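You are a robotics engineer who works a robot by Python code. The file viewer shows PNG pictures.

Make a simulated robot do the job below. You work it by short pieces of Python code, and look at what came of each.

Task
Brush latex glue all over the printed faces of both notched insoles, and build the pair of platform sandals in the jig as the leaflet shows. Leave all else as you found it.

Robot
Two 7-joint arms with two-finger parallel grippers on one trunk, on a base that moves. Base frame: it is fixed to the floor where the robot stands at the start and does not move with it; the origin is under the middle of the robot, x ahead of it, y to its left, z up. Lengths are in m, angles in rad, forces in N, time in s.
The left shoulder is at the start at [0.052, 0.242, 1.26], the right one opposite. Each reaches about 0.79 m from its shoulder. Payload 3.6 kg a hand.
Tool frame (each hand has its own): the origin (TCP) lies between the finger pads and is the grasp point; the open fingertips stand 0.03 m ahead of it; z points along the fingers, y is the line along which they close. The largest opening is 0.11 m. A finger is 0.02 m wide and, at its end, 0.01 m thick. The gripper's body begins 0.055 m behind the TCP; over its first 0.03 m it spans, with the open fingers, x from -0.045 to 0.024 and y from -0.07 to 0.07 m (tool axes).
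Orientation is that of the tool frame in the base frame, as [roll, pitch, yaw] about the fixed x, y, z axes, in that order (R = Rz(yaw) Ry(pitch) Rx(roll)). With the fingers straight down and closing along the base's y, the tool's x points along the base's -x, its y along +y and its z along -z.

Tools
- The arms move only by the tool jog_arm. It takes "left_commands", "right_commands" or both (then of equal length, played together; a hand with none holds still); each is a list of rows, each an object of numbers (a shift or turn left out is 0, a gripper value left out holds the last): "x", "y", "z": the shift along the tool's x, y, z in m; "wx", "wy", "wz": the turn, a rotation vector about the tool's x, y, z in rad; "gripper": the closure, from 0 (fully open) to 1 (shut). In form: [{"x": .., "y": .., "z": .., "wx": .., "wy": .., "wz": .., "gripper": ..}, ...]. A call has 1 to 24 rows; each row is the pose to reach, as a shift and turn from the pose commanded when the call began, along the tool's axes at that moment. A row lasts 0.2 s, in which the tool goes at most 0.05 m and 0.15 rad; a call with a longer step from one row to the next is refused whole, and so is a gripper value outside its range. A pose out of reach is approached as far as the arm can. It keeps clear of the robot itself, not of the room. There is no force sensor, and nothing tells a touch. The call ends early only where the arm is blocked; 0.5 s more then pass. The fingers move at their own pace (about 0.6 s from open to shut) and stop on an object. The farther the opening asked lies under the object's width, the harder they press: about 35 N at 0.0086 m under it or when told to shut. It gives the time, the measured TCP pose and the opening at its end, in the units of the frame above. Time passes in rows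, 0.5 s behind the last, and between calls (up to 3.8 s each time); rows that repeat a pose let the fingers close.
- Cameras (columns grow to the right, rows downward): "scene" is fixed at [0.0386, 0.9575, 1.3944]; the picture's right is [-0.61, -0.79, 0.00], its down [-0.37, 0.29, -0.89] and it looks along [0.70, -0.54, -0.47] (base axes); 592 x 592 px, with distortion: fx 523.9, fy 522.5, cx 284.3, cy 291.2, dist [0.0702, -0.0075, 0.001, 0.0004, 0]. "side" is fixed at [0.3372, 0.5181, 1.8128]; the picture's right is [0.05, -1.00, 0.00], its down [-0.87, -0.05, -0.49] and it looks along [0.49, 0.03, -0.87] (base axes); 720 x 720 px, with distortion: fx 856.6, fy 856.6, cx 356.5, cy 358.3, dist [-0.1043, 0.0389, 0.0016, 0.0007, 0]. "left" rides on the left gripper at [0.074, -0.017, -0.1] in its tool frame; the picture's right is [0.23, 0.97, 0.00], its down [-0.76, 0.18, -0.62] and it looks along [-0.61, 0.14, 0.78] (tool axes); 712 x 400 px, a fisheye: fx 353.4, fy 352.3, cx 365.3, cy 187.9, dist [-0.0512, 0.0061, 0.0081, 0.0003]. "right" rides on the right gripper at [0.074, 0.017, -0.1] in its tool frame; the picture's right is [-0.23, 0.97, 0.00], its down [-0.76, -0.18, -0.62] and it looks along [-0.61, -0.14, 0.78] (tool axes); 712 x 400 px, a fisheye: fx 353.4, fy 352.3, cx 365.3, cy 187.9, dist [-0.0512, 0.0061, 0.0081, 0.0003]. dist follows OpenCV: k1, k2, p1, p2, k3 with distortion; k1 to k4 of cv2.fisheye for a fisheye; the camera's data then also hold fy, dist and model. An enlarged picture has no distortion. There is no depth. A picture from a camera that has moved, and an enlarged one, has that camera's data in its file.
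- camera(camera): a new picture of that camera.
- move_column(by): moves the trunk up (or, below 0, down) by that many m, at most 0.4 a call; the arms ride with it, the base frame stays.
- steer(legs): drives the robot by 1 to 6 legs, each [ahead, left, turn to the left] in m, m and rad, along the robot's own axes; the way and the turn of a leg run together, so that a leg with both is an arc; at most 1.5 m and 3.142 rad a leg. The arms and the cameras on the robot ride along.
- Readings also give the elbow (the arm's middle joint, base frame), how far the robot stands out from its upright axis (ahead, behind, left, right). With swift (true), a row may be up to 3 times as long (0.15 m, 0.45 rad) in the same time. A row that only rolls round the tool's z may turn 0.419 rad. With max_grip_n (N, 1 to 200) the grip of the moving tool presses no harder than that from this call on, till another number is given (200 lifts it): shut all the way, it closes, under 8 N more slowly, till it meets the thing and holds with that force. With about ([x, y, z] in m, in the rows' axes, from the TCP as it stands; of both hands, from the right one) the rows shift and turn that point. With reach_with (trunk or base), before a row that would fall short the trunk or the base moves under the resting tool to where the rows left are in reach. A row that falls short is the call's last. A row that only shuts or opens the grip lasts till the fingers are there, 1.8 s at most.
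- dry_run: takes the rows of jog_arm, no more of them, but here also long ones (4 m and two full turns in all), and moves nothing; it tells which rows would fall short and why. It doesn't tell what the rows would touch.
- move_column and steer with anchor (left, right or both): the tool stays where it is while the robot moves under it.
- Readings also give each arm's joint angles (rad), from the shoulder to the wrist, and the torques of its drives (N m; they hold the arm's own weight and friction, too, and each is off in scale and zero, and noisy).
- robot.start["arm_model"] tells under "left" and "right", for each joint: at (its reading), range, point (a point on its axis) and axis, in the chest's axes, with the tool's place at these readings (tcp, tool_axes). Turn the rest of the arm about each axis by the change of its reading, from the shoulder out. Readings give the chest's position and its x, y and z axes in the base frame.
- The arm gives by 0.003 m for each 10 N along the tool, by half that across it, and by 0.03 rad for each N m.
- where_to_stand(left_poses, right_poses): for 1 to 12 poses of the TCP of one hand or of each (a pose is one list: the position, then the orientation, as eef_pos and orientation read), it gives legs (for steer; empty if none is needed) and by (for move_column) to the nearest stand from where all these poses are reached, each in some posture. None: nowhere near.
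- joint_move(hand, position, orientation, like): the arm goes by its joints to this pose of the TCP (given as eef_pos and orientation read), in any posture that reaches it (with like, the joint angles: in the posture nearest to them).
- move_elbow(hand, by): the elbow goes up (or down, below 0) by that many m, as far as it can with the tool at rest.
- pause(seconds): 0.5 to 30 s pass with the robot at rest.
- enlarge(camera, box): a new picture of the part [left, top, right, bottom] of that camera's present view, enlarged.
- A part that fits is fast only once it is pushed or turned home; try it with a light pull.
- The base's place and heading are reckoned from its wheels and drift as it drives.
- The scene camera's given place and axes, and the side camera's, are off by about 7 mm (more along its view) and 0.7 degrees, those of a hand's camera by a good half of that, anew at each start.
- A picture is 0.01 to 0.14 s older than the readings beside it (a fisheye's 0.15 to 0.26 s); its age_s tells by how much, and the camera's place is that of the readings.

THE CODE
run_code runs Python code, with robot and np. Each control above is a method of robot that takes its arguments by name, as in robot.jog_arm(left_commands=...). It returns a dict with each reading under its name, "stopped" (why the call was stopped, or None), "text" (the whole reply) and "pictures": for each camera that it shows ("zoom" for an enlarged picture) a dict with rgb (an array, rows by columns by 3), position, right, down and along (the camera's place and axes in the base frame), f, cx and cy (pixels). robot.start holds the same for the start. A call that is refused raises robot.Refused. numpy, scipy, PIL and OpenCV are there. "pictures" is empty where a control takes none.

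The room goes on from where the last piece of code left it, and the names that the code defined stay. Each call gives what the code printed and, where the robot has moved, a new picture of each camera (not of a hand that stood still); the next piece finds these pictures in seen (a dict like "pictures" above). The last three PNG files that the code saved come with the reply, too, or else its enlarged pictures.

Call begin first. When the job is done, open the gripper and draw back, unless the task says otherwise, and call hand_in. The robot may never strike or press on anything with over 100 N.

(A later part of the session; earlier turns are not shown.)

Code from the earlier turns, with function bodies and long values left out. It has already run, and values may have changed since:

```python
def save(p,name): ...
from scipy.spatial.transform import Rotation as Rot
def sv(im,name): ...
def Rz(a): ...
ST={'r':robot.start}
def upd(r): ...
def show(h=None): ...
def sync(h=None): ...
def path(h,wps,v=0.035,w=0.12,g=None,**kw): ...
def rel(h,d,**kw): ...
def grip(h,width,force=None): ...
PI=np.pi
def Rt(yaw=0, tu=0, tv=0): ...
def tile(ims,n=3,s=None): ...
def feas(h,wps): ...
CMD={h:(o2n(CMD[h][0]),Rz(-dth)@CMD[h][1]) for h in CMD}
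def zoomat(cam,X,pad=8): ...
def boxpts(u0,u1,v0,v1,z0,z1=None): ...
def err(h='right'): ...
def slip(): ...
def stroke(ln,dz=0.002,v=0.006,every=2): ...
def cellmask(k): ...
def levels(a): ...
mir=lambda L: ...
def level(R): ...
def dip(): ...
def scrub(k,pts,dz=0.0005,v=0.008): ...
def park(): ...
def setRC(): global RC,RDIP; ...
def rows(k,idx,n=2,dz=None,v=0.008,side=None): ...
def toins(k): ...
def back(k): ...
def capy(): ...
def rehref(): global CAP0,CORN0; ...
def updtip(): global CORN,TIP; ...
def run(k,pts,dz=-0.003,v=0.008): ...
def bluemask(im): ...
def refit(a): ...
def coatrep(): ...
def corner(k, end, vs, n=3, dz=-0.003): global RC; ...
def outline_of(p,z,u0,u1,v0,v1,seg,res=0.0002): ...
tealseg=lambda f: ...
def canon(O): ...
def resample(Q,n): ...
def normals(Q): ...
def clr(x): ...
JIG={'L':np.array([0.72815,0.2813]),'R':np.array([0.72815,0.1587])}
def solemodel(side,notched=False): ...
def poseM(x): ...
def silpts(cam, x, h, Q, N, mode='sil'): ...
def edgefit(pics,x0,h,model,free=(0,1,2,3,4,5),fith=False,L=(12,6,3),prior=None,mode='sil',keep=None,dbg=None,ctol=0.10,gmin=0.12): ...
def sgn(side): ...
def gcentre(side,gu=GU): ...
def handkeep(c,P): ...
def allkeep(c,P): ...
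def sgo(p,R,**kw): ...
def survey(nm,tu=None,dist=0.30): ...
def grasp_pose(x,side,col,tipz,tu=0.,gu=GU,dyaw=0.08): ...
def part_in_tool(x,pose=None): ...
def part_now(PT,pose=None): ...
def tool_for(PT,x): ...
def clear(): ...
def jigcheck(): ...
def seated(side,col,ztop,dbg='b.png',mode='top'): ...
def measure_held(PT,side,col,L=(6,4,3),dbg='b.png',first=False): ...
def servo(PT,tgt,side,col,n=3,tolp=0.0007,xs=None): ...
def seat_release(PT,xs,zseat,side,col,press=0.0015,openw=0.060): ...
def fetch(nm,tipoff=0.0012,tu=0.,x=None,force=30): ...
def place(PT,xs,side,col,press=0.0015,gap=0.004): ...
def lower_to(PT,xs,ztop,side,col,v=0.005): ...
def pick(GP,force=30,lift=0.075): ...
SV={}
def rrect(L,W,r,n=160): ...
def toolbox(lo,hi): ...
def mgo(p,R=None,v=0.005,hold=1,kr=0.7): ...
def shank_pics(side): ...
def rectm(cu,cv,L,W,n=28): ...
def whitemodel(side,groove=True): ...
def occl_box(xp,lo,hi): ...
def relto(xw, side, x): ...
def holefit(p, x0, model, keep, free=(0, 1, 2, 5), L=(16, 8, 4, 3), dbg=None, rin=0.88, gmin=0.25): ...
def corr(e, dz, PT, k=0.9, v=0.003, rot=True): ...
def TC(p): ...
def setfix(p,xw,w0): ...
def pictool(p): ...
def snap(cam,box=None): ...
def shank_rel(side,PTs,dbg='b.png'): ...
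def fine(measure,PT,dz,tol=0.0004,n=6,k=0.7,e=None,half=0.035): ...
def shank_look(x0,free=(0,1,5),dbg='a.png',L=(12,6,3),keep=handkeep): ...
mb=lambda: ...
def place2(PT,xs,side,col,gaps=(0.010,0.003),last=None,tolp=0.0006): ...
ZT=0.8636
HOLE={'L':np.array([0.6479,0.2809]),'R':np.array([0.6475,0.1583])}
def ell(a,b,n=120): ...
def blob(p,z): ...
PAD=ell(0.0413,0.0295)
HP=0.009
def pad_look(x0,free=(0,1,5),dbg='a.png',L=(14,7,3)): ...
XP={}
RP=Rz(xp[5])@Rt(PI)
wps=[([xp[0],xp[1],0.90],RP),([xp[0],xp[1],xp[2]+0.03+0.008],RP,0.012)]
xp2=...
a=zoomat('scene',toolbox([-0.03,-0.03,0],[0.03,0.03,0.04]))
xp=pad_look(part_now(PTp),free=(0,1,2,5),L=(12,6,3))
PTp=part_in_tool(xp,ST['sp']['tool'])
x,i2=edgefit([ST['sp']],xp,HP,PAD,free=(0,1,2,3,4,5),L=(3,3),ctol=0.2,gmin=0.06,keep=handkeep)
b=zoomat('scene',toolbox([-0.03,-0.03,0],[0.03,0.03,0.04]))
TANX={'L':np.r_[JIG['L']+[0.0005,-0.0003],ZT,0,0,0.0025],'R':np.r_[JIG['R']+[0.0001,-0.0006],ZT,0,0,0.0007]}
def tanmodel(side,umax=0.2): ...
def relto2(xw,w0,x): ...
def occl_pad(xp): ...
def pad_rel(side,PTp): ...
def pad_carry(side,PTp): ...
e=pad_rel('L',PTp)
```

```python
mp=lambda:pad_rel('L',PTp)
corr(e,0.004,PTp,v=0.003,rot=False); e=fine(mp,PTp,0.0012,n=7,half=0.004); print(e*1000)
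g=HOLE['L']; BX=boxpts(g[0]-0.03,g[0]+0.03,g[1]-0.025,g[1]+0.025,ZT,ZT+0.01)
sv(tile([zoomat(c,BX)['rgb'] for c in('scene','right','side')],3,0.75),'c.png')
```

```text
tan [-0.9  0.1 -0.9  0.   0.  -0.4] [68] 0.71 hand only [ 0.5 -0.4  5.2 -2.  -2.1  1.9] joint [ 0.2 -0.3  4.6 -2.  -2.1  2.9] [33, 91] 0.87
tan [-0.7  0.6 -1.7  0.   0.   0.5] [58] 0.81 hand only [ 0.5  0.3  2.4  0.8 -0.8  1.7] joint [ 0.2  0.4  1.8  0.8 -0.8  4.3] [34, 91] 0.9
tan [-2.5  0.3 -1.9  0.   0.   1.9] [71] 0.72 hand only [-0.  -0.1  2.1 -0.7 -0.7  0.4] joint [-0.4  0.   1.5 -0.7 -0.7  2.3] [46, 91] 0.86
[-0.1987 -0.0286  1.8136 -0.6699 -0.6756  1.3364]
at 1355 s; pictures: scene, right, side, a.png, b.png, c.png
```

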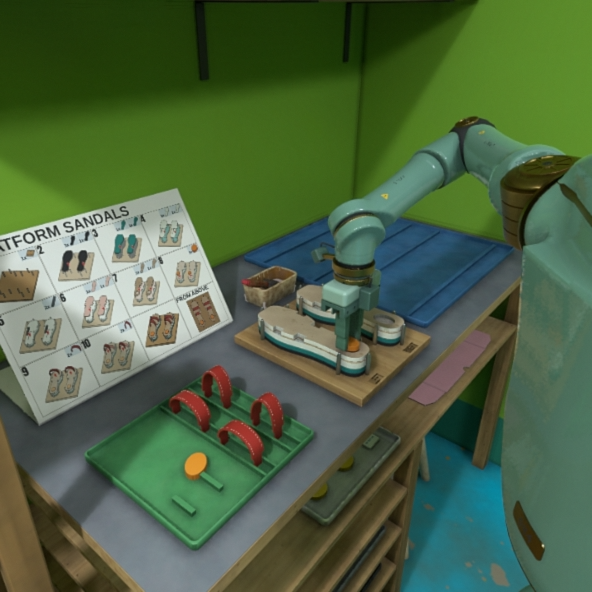

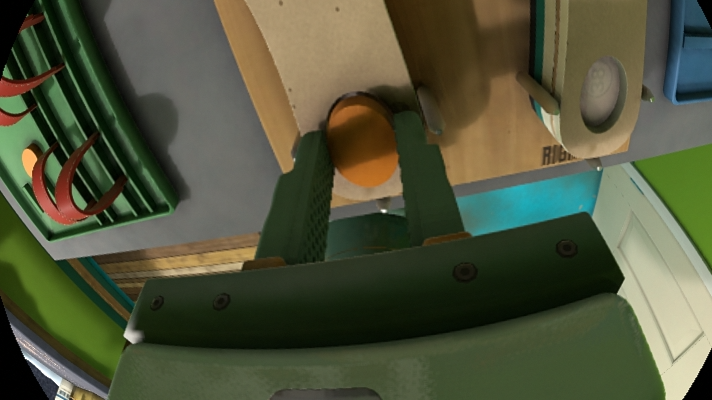

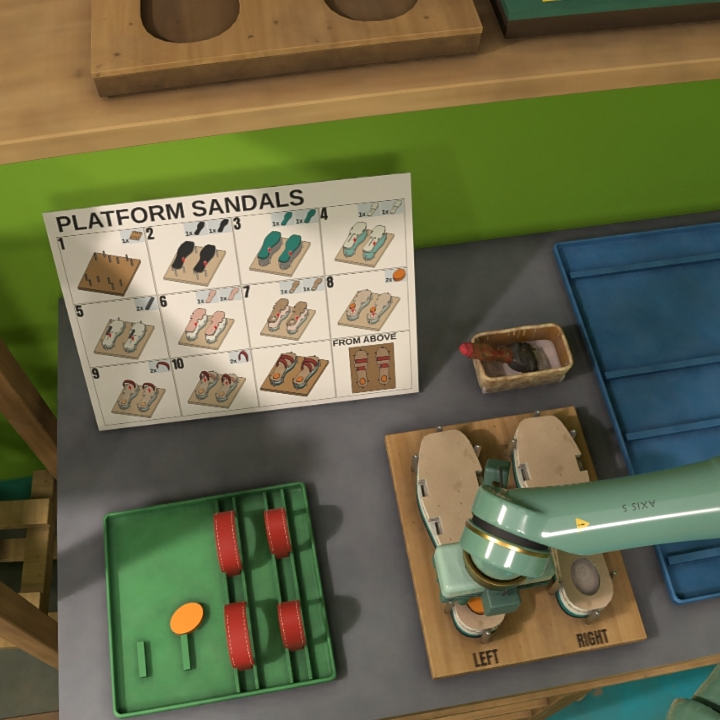

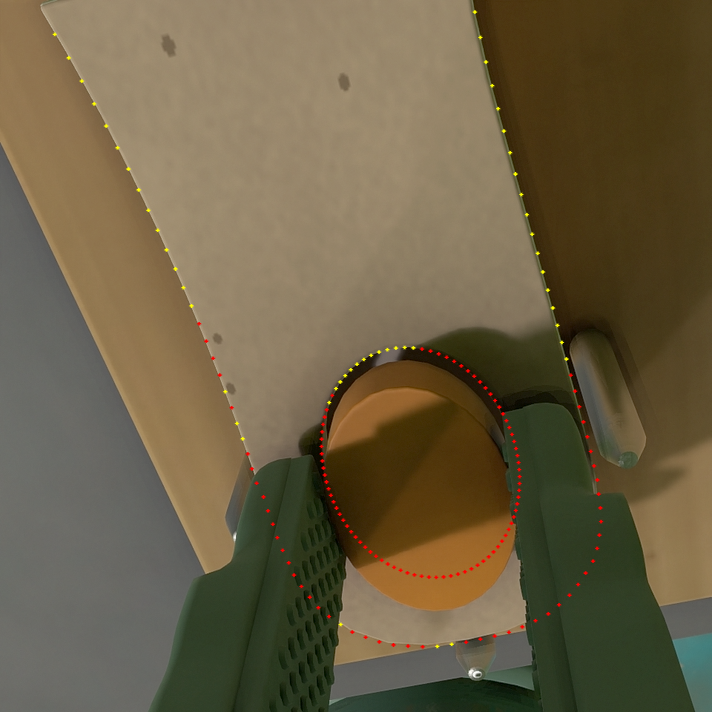

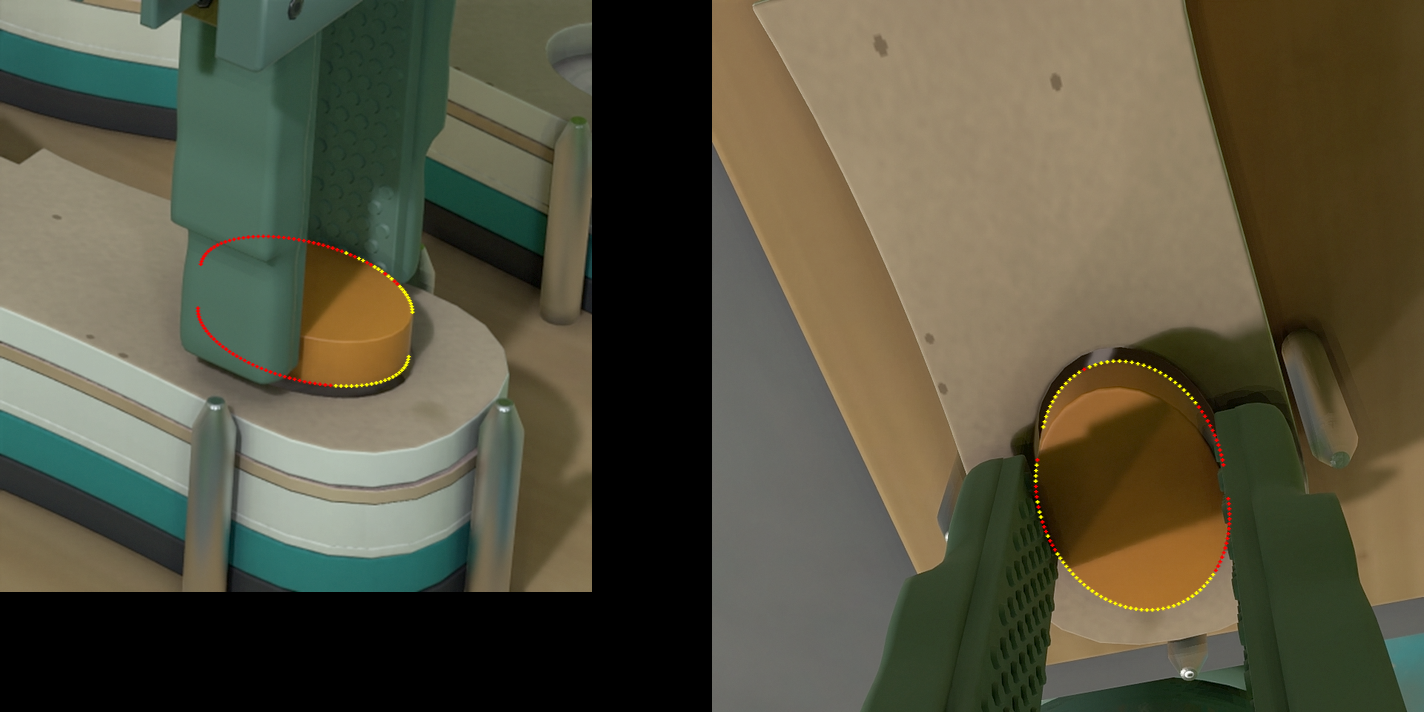

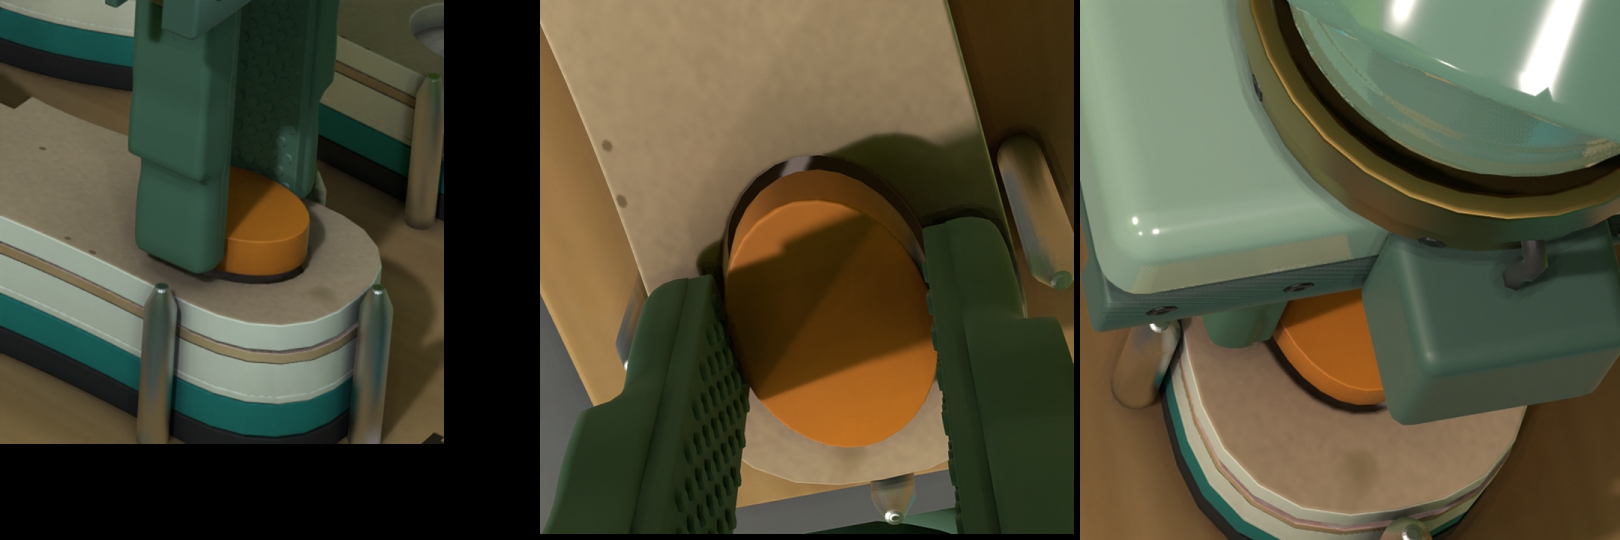

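```python
def pad_drop(side,e):
    g=HOLE[side]; BX=boxpts(g[0]-0.03,g[0]+0.03,g[1]-0.025,g[1]+0.025,ZT,ZT+0.01)
    rel('right',[0,0,-e[2]-0.0028],v=0.001,hold=1); upd(robot.pause(seconds=0.5)); print(err())
    a=[zoomat(c,BX)['rgb'] for c in('scene','right')]
    grip('right',0.0338); upd(robot.pause(seconds=0.5))
    rel('right',[0,0,0.012],v=0.004); rel('right',[0,0,0.05],v=0.02,hold=1); upd(robot.pause(seconds=0.5))
    a+=[zoomat(c,BX)['rgb'] for c in('scene','right')]; sv(tile(a,2,0.8),'c.png')
pad_drop('L',e)
```

```text
[ 0.1  1.5 -2.2 -3.6 -5.5  0.6]
at 1360 s; pictures: scene, right, side, c.png
```

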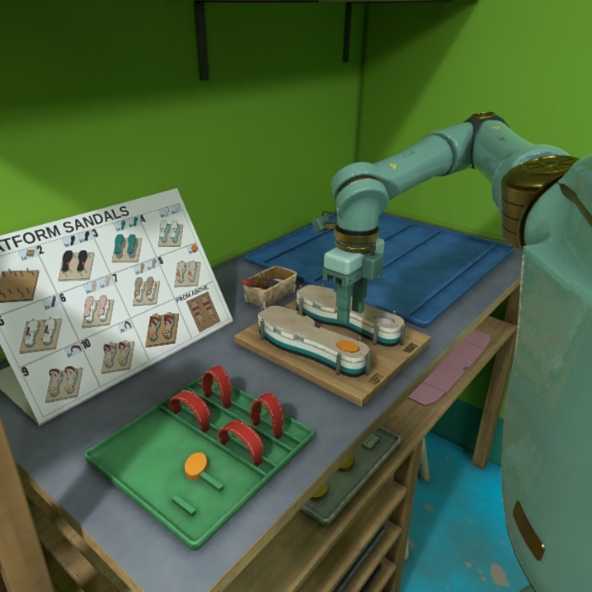

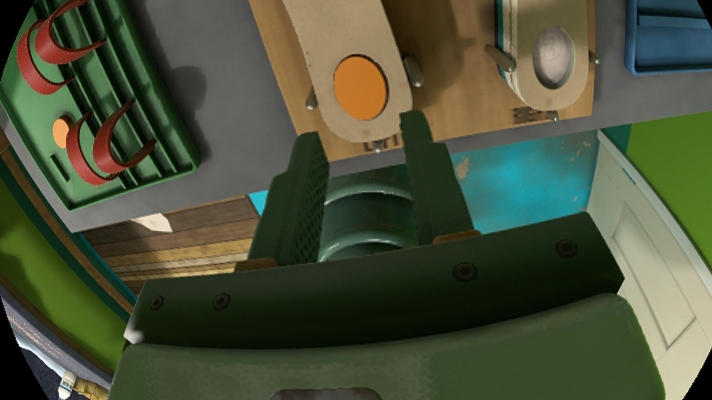

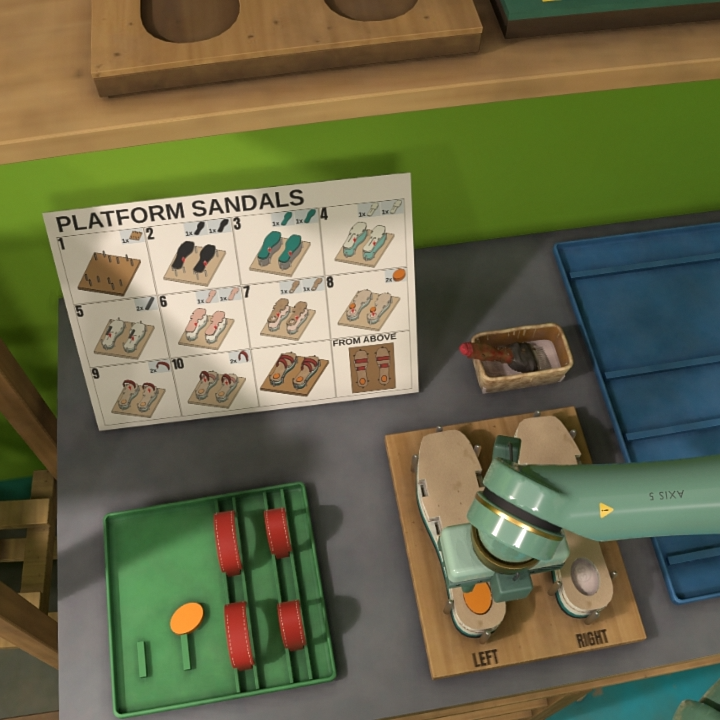

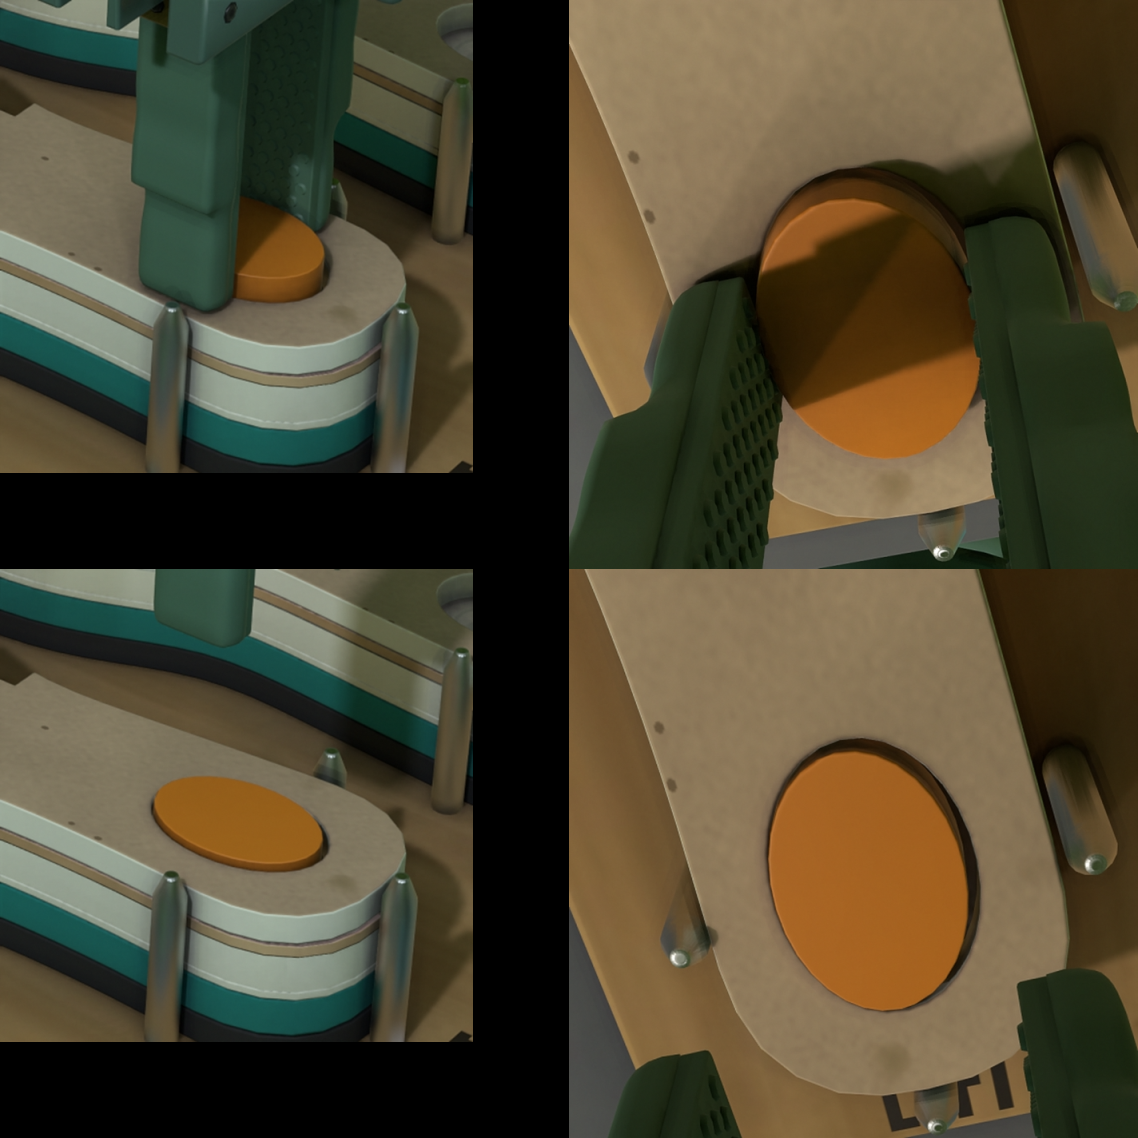

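```python
xp=(XP['P1']+XP['P1b'])/2; xp[2]=0.8145
RP=Rz(xp[5])@Rt(PI)
sync('right'); grip('right',0.040)
wps=[([0.68,0.42,0.95],Rt(PI-0.5)),([xp[0],xp[1],0.94],RP),([xp[0],xp[1],xp[2]+0.03+0.010],RP,0.012)]
if feas('right',[(w[0],w[1]) for w in wps]+[([xp[0],xp[1],0.84],RP)]):
    path('right',wps); print(err())
    xp2=pad_look(xp,free=(0,1,2,5)); show('right')
    save(zoomat('scene',toolbox([-0.03,-0.03,0],[0.03,0.03,0.05])),'b.png')
```

```text
[0.1 1.3 0.7 2.  0.6 0.8]
pad [ 0.6876  0.6105  0.8139 -0.9956] in tool [-0.6  1.5 42.6] [120] 0.94 0.24
right p [0.6858 0.6099 0.8556] yaw/tilt/side [ 2.1508  0.002  -0.0006] w 0.04 elbow [0.686 0.324 1.098] q [ 1.44  0.59 -1.53  1.5  -2.33  1.71  2.14] tau [15.59  1.77  6.38  1.61 -0.03  0.2  -0.01]
at 1365 s; pictures: scene, right, side, a.png, b.png
```

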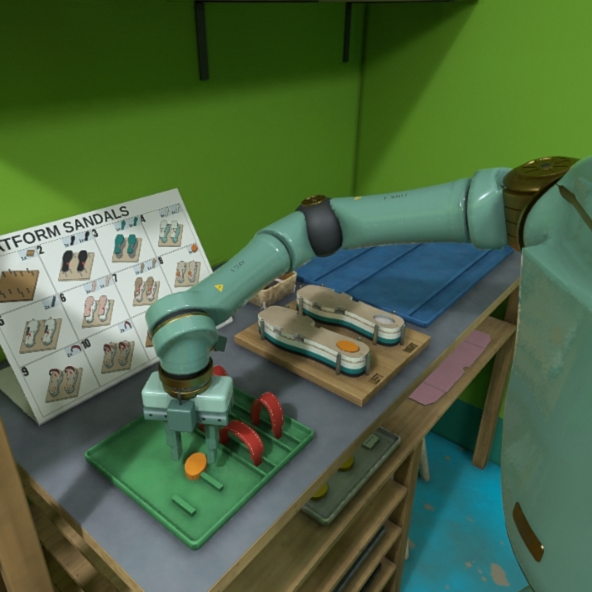

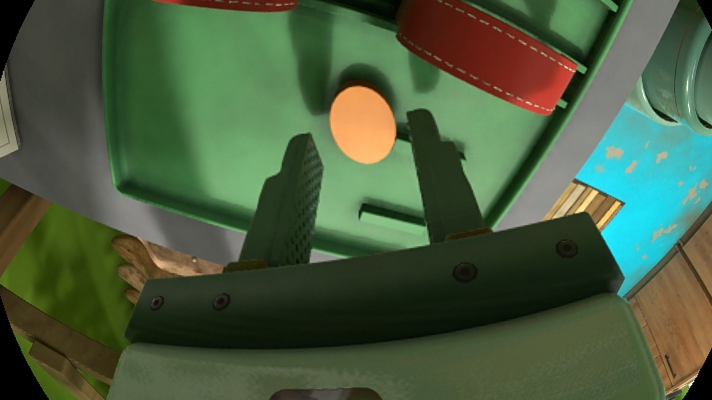

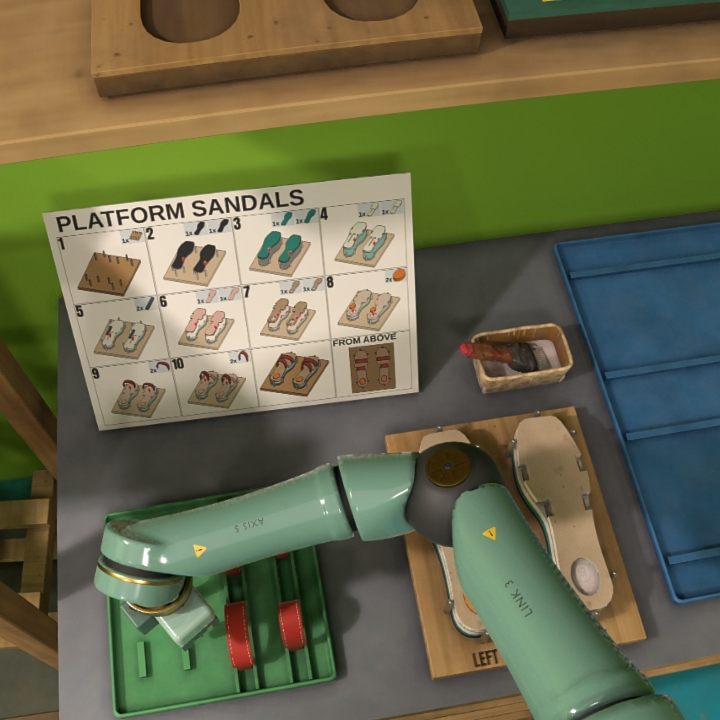

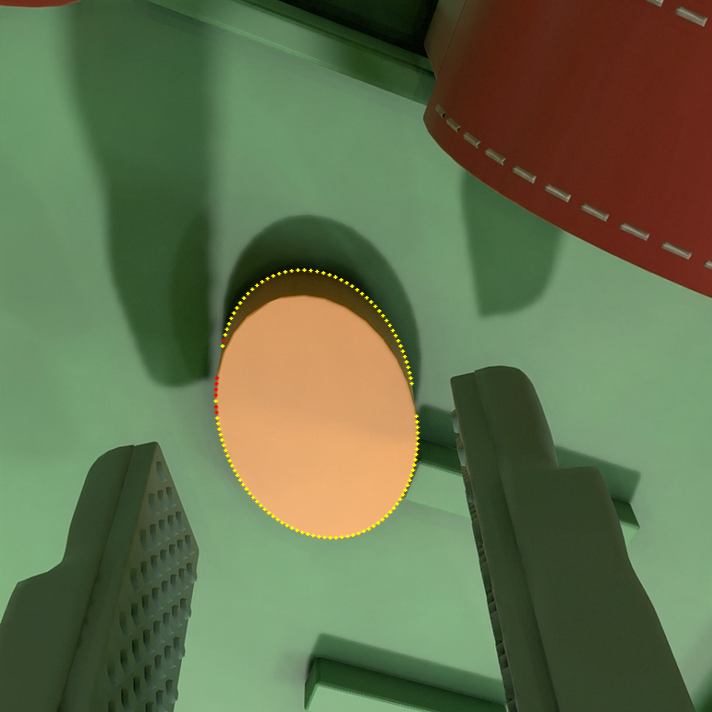

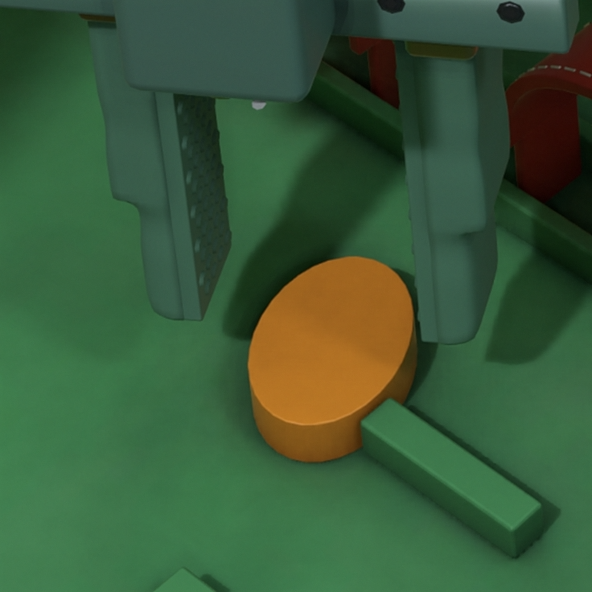

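```python
d=CMD['right'][1]@[0.002,0,0.0165]
rel('right',d,v=0.003,hold=1); upd(robot.pause(seconds=0.5))
xp=pad_look(xp2,free=(0,1,2,5),L=(8,4,3))
grip('right',0.0,force=16); upd(robot.pause(seconds=0.5)); print('w',ST['r']['right_gripper_width'])
a=zoomat('scene',toolbox([-0.03,-0.03,0],[0.03,0.03,0.04])); PTp=part_in_tool(xp,ST['sp']['tool'])
if abs(ST['r']['right_gripper_width']-0.0293)<0.001:
    rel('right',[0.001,0,0.015],v=0.002,hold=1)
    xp=pad_look(part_now(PTp),free=(0,1,2,5),L=(12,6,3)); PTp=part_in_tool(xp,ST['sp']['tool']); print('w',ST['r']['right_gripper_width'])
    x,i2=edgefit([ST['sp']],xp,HP,PAD,free=(0,1,2,3,4,5),L=(3,3),ctol=0.2,gmin=0.06,keep=handkeep); print(x,i2)
b=zoomat('scene',toolbox([-0.03,-0.03,0],[0.03,0.03,0.04])); sv(tile([a['rgb'],b['rgb']],2),'b.png')
```

```text
pad [ 0.6869  0.6092  0.8142 -0.9929] in tool [-2.6  2.6 27. ] [120] 0.89 0.31
w 0.0292
pad [ 0.6863  0.6111  0.8226 -1.1063] in tool [-6.1  1.5 31.6] [71] 0.55 0.85
w 0.0292
[ 0.6855  0.6108  0.8235  0.1165 -0.0603 -1.1096  0.009 ] {'n': [73], 'inl': 0.64, 'med': 0.7, 'sd': array([ 0.11,  0.48,  1.02, 22.52, 26.1 , 10.4 ,  0.  ])}
at 1372 s; pictures: scene, right, side, a.png, b.png
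```

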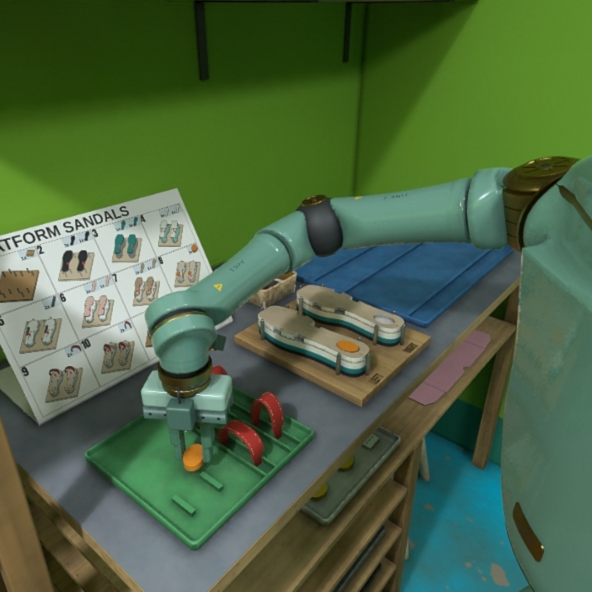

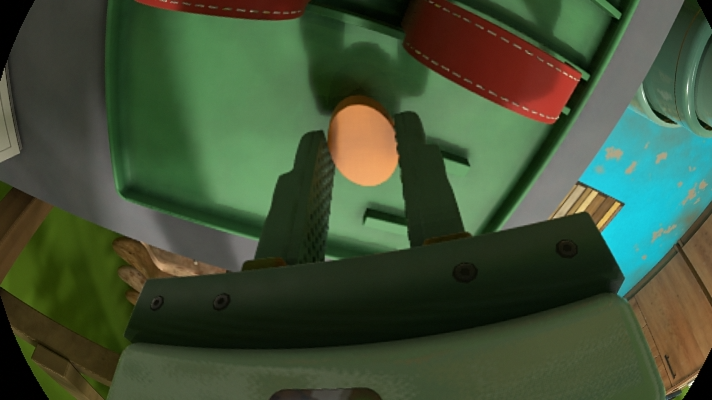

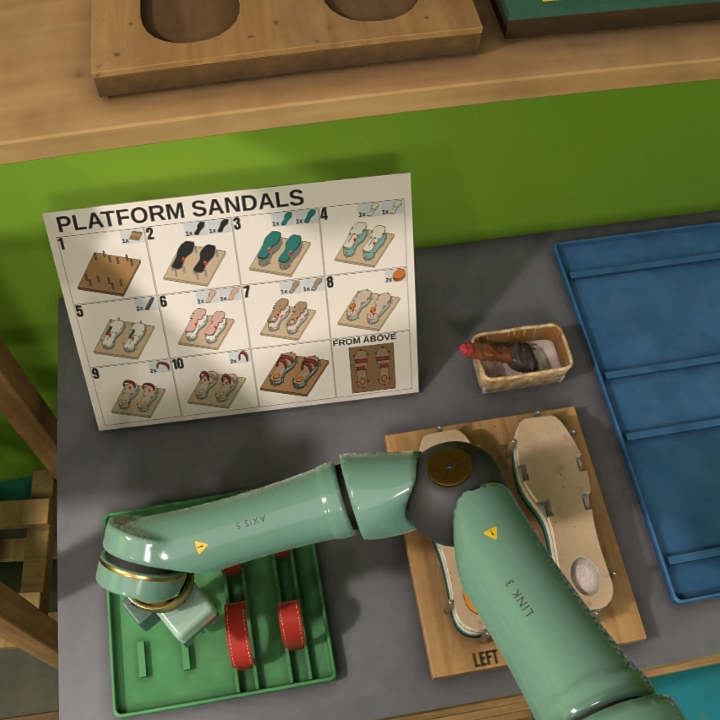

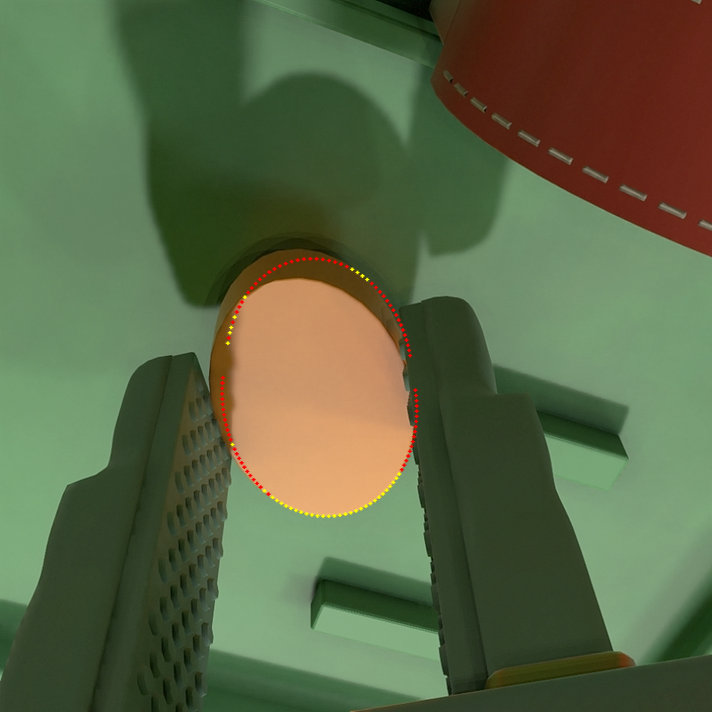

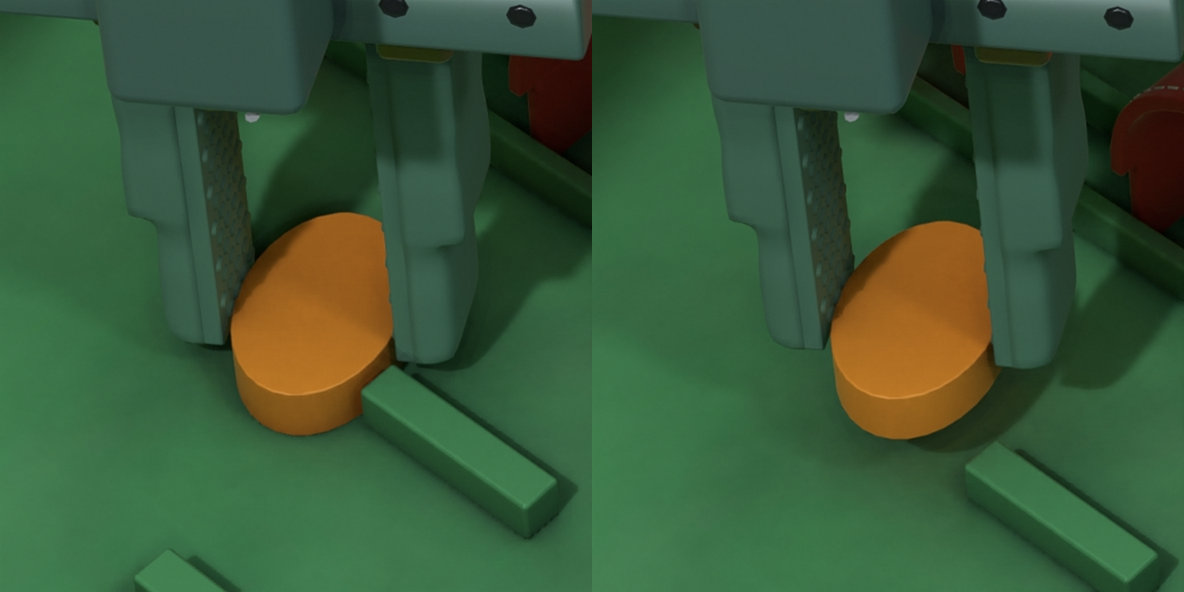

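```python
sp=ST['sp']; PT0=(np.array([-0.0026,0.0015,0.027]),PTp[1]); t,R=sp['tool']; x0=np.r_[t+R@PT0[0],0,0,-0.993]
x,info=edgefit([sp],x0,HP,PAD,free=(0,1,2,5),L=(8,4,3),ctol=0.45,gmin=0.08,keep=handkeep,dbg='c.png'); print(x,((x[:3]-t)@R*1000).round(1),info)
if info['inl']>0.85:
    PTp=part_in_tool(x[:6],sp['tool'])
    pad_carry('R',PTp); e=pad_rel('R',PTp)
```

```text
[ 0.6885  0.6079  0.8274  0.      0.     -0.9907  0.009 ] [-2.3  1.4 26.8] {'n': [90], 'inl': 0.96, 'med': 0.25, 'sd': array([0.04, 0.1 , 0.17, 0.  , 0.  , 5.27, 0.  ])}
[-0.6  1.8  1.2  3.8  4.5 -0.9]
mgo err [ 1.1 -1.6 -0.4  3.8  4.5  1.1]
tan [-1.9 -2.1 -0.2  0.   0.  -1. ] [60] 0.73 hand only [ 3.2  1.7 12.5  5.5  4.7  5.7] joint [ 3.   1.8 12.1  5.5  4.7  8.6] [42, 90] 0.87
at 1379 s; pictures: scene, right, side, c.png, a.png, b.png
```

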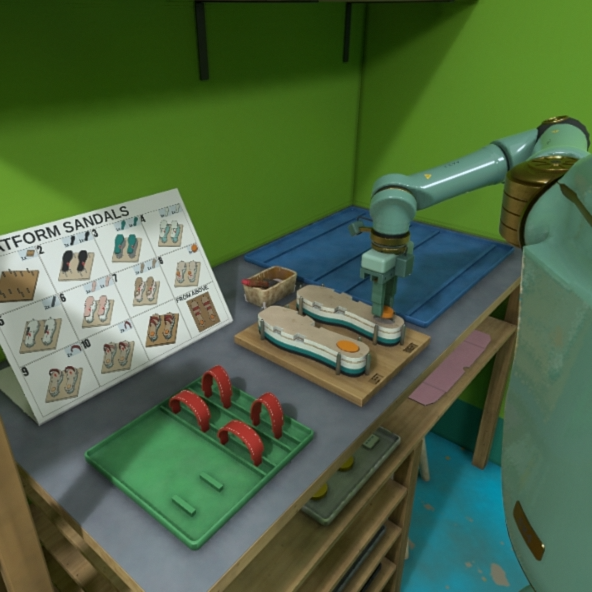

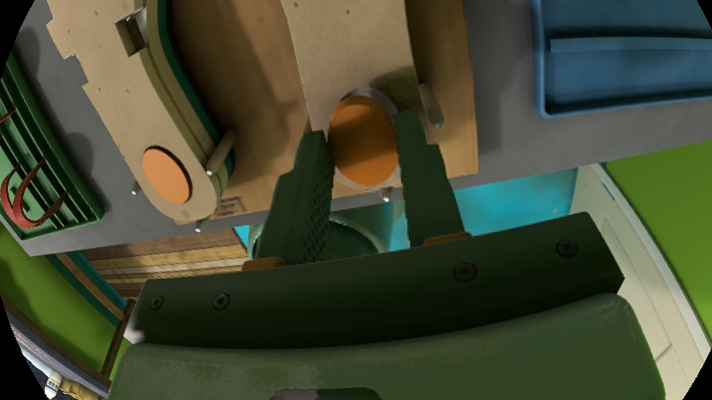

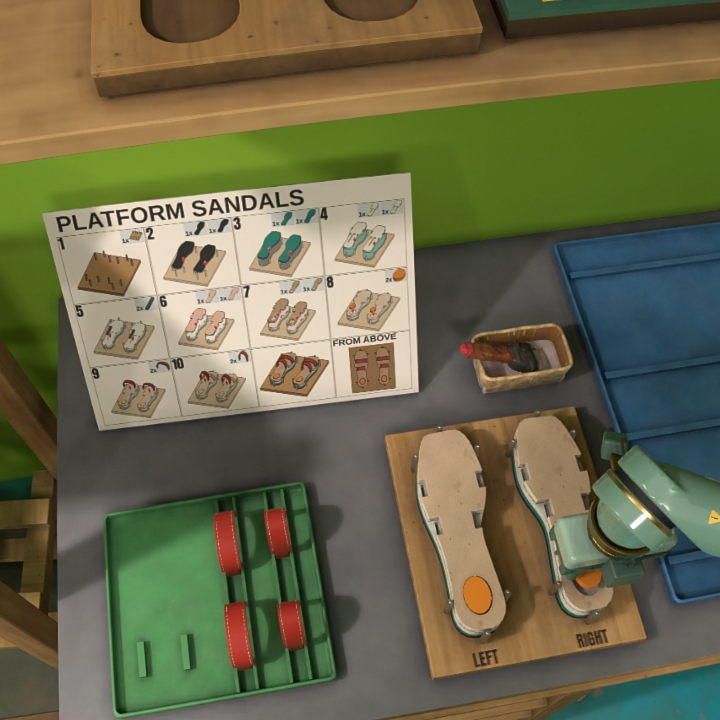

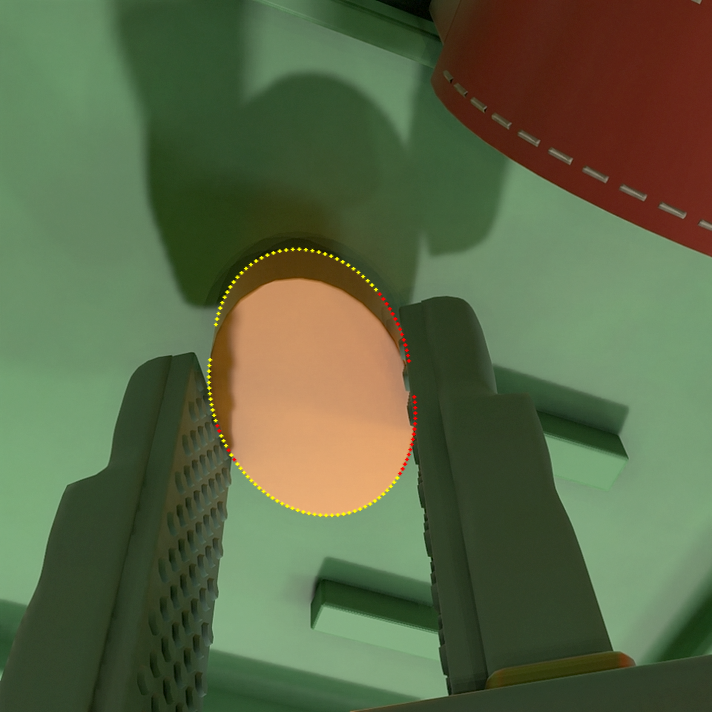

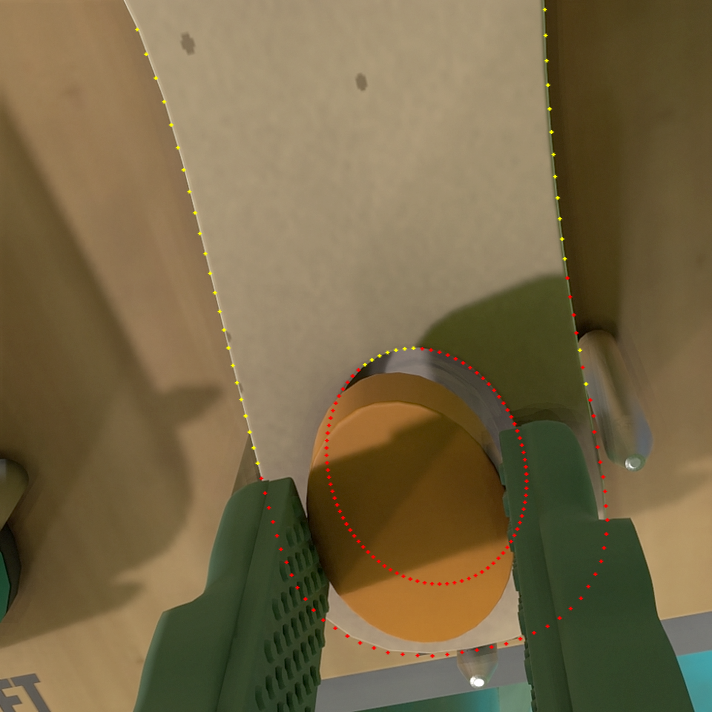

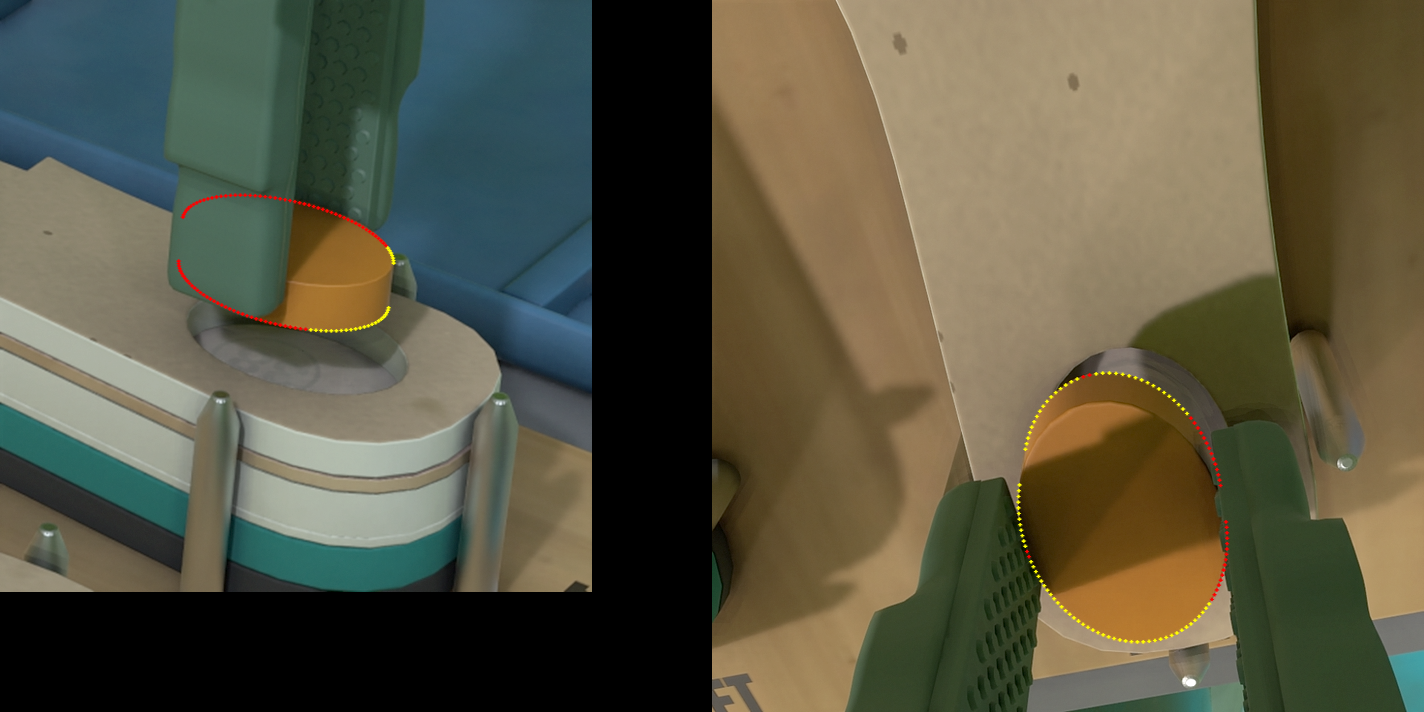

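```python
mp=lambda:pad_rel('R',PTp)
corr(e,0.004,PTp,v=0.003,rot=False); e=fine(mp,PTp,0.0012,n=7,half=0.004); print(e*1000)
g=HOLE['R']; BX=boxpts(g[0]-0.03,g[0]+0.03,g[1]-0.025,g[1]+0.025,ZT,ZT+0.01)
sv(tile([zoomat(c,BX)['rgb'] for c in('scene','right','side')],3,0.75),'c.png')
```

```text
tan [-2.7 -1.1 -1.3  0.   0.   0. ] [60] 0.83 hand only [0.2 1.2 3.5 5.3 4.7 4.8] joint [0.2 1.2 3.3 5.3 4.7 3.9] [41, 90] 0.91
tan [-1.  -0.3 -0.6  0.   0.  -1.3] [53] 0.96 hand only [0.7 1.3 1.9 3.7 5.  5.8] joint [0.6 1.4 1.6 3.7 5.  3.3] [36, 90] 0.84
tan [-1.8 -2.4 -1.9  0.   0.   0.6] [69] 0.86 hand only [ 0.1 -0.5  1.2  5.6  4.3  3.7] joint [ 0.1 -0.4  1.   5.6  4.3  5.5] [34, 90] 0.86
tan [-0.3 -0.8 -0.1  0.   0.   0.1] [70] 0.87 hand only [ 0.3 -0.4  1.9  4.3  3.6  3.8] joint [ 0.3 -0.3  1.6  4.3  3.6  5.2] [34, 90] 0.89
[ 0.3078 -0.3433  1.7437  4.3467  3.6047  4.492 ]
at 1385 s; pictures: scene, right, side, a.png, b.png, c.png
```

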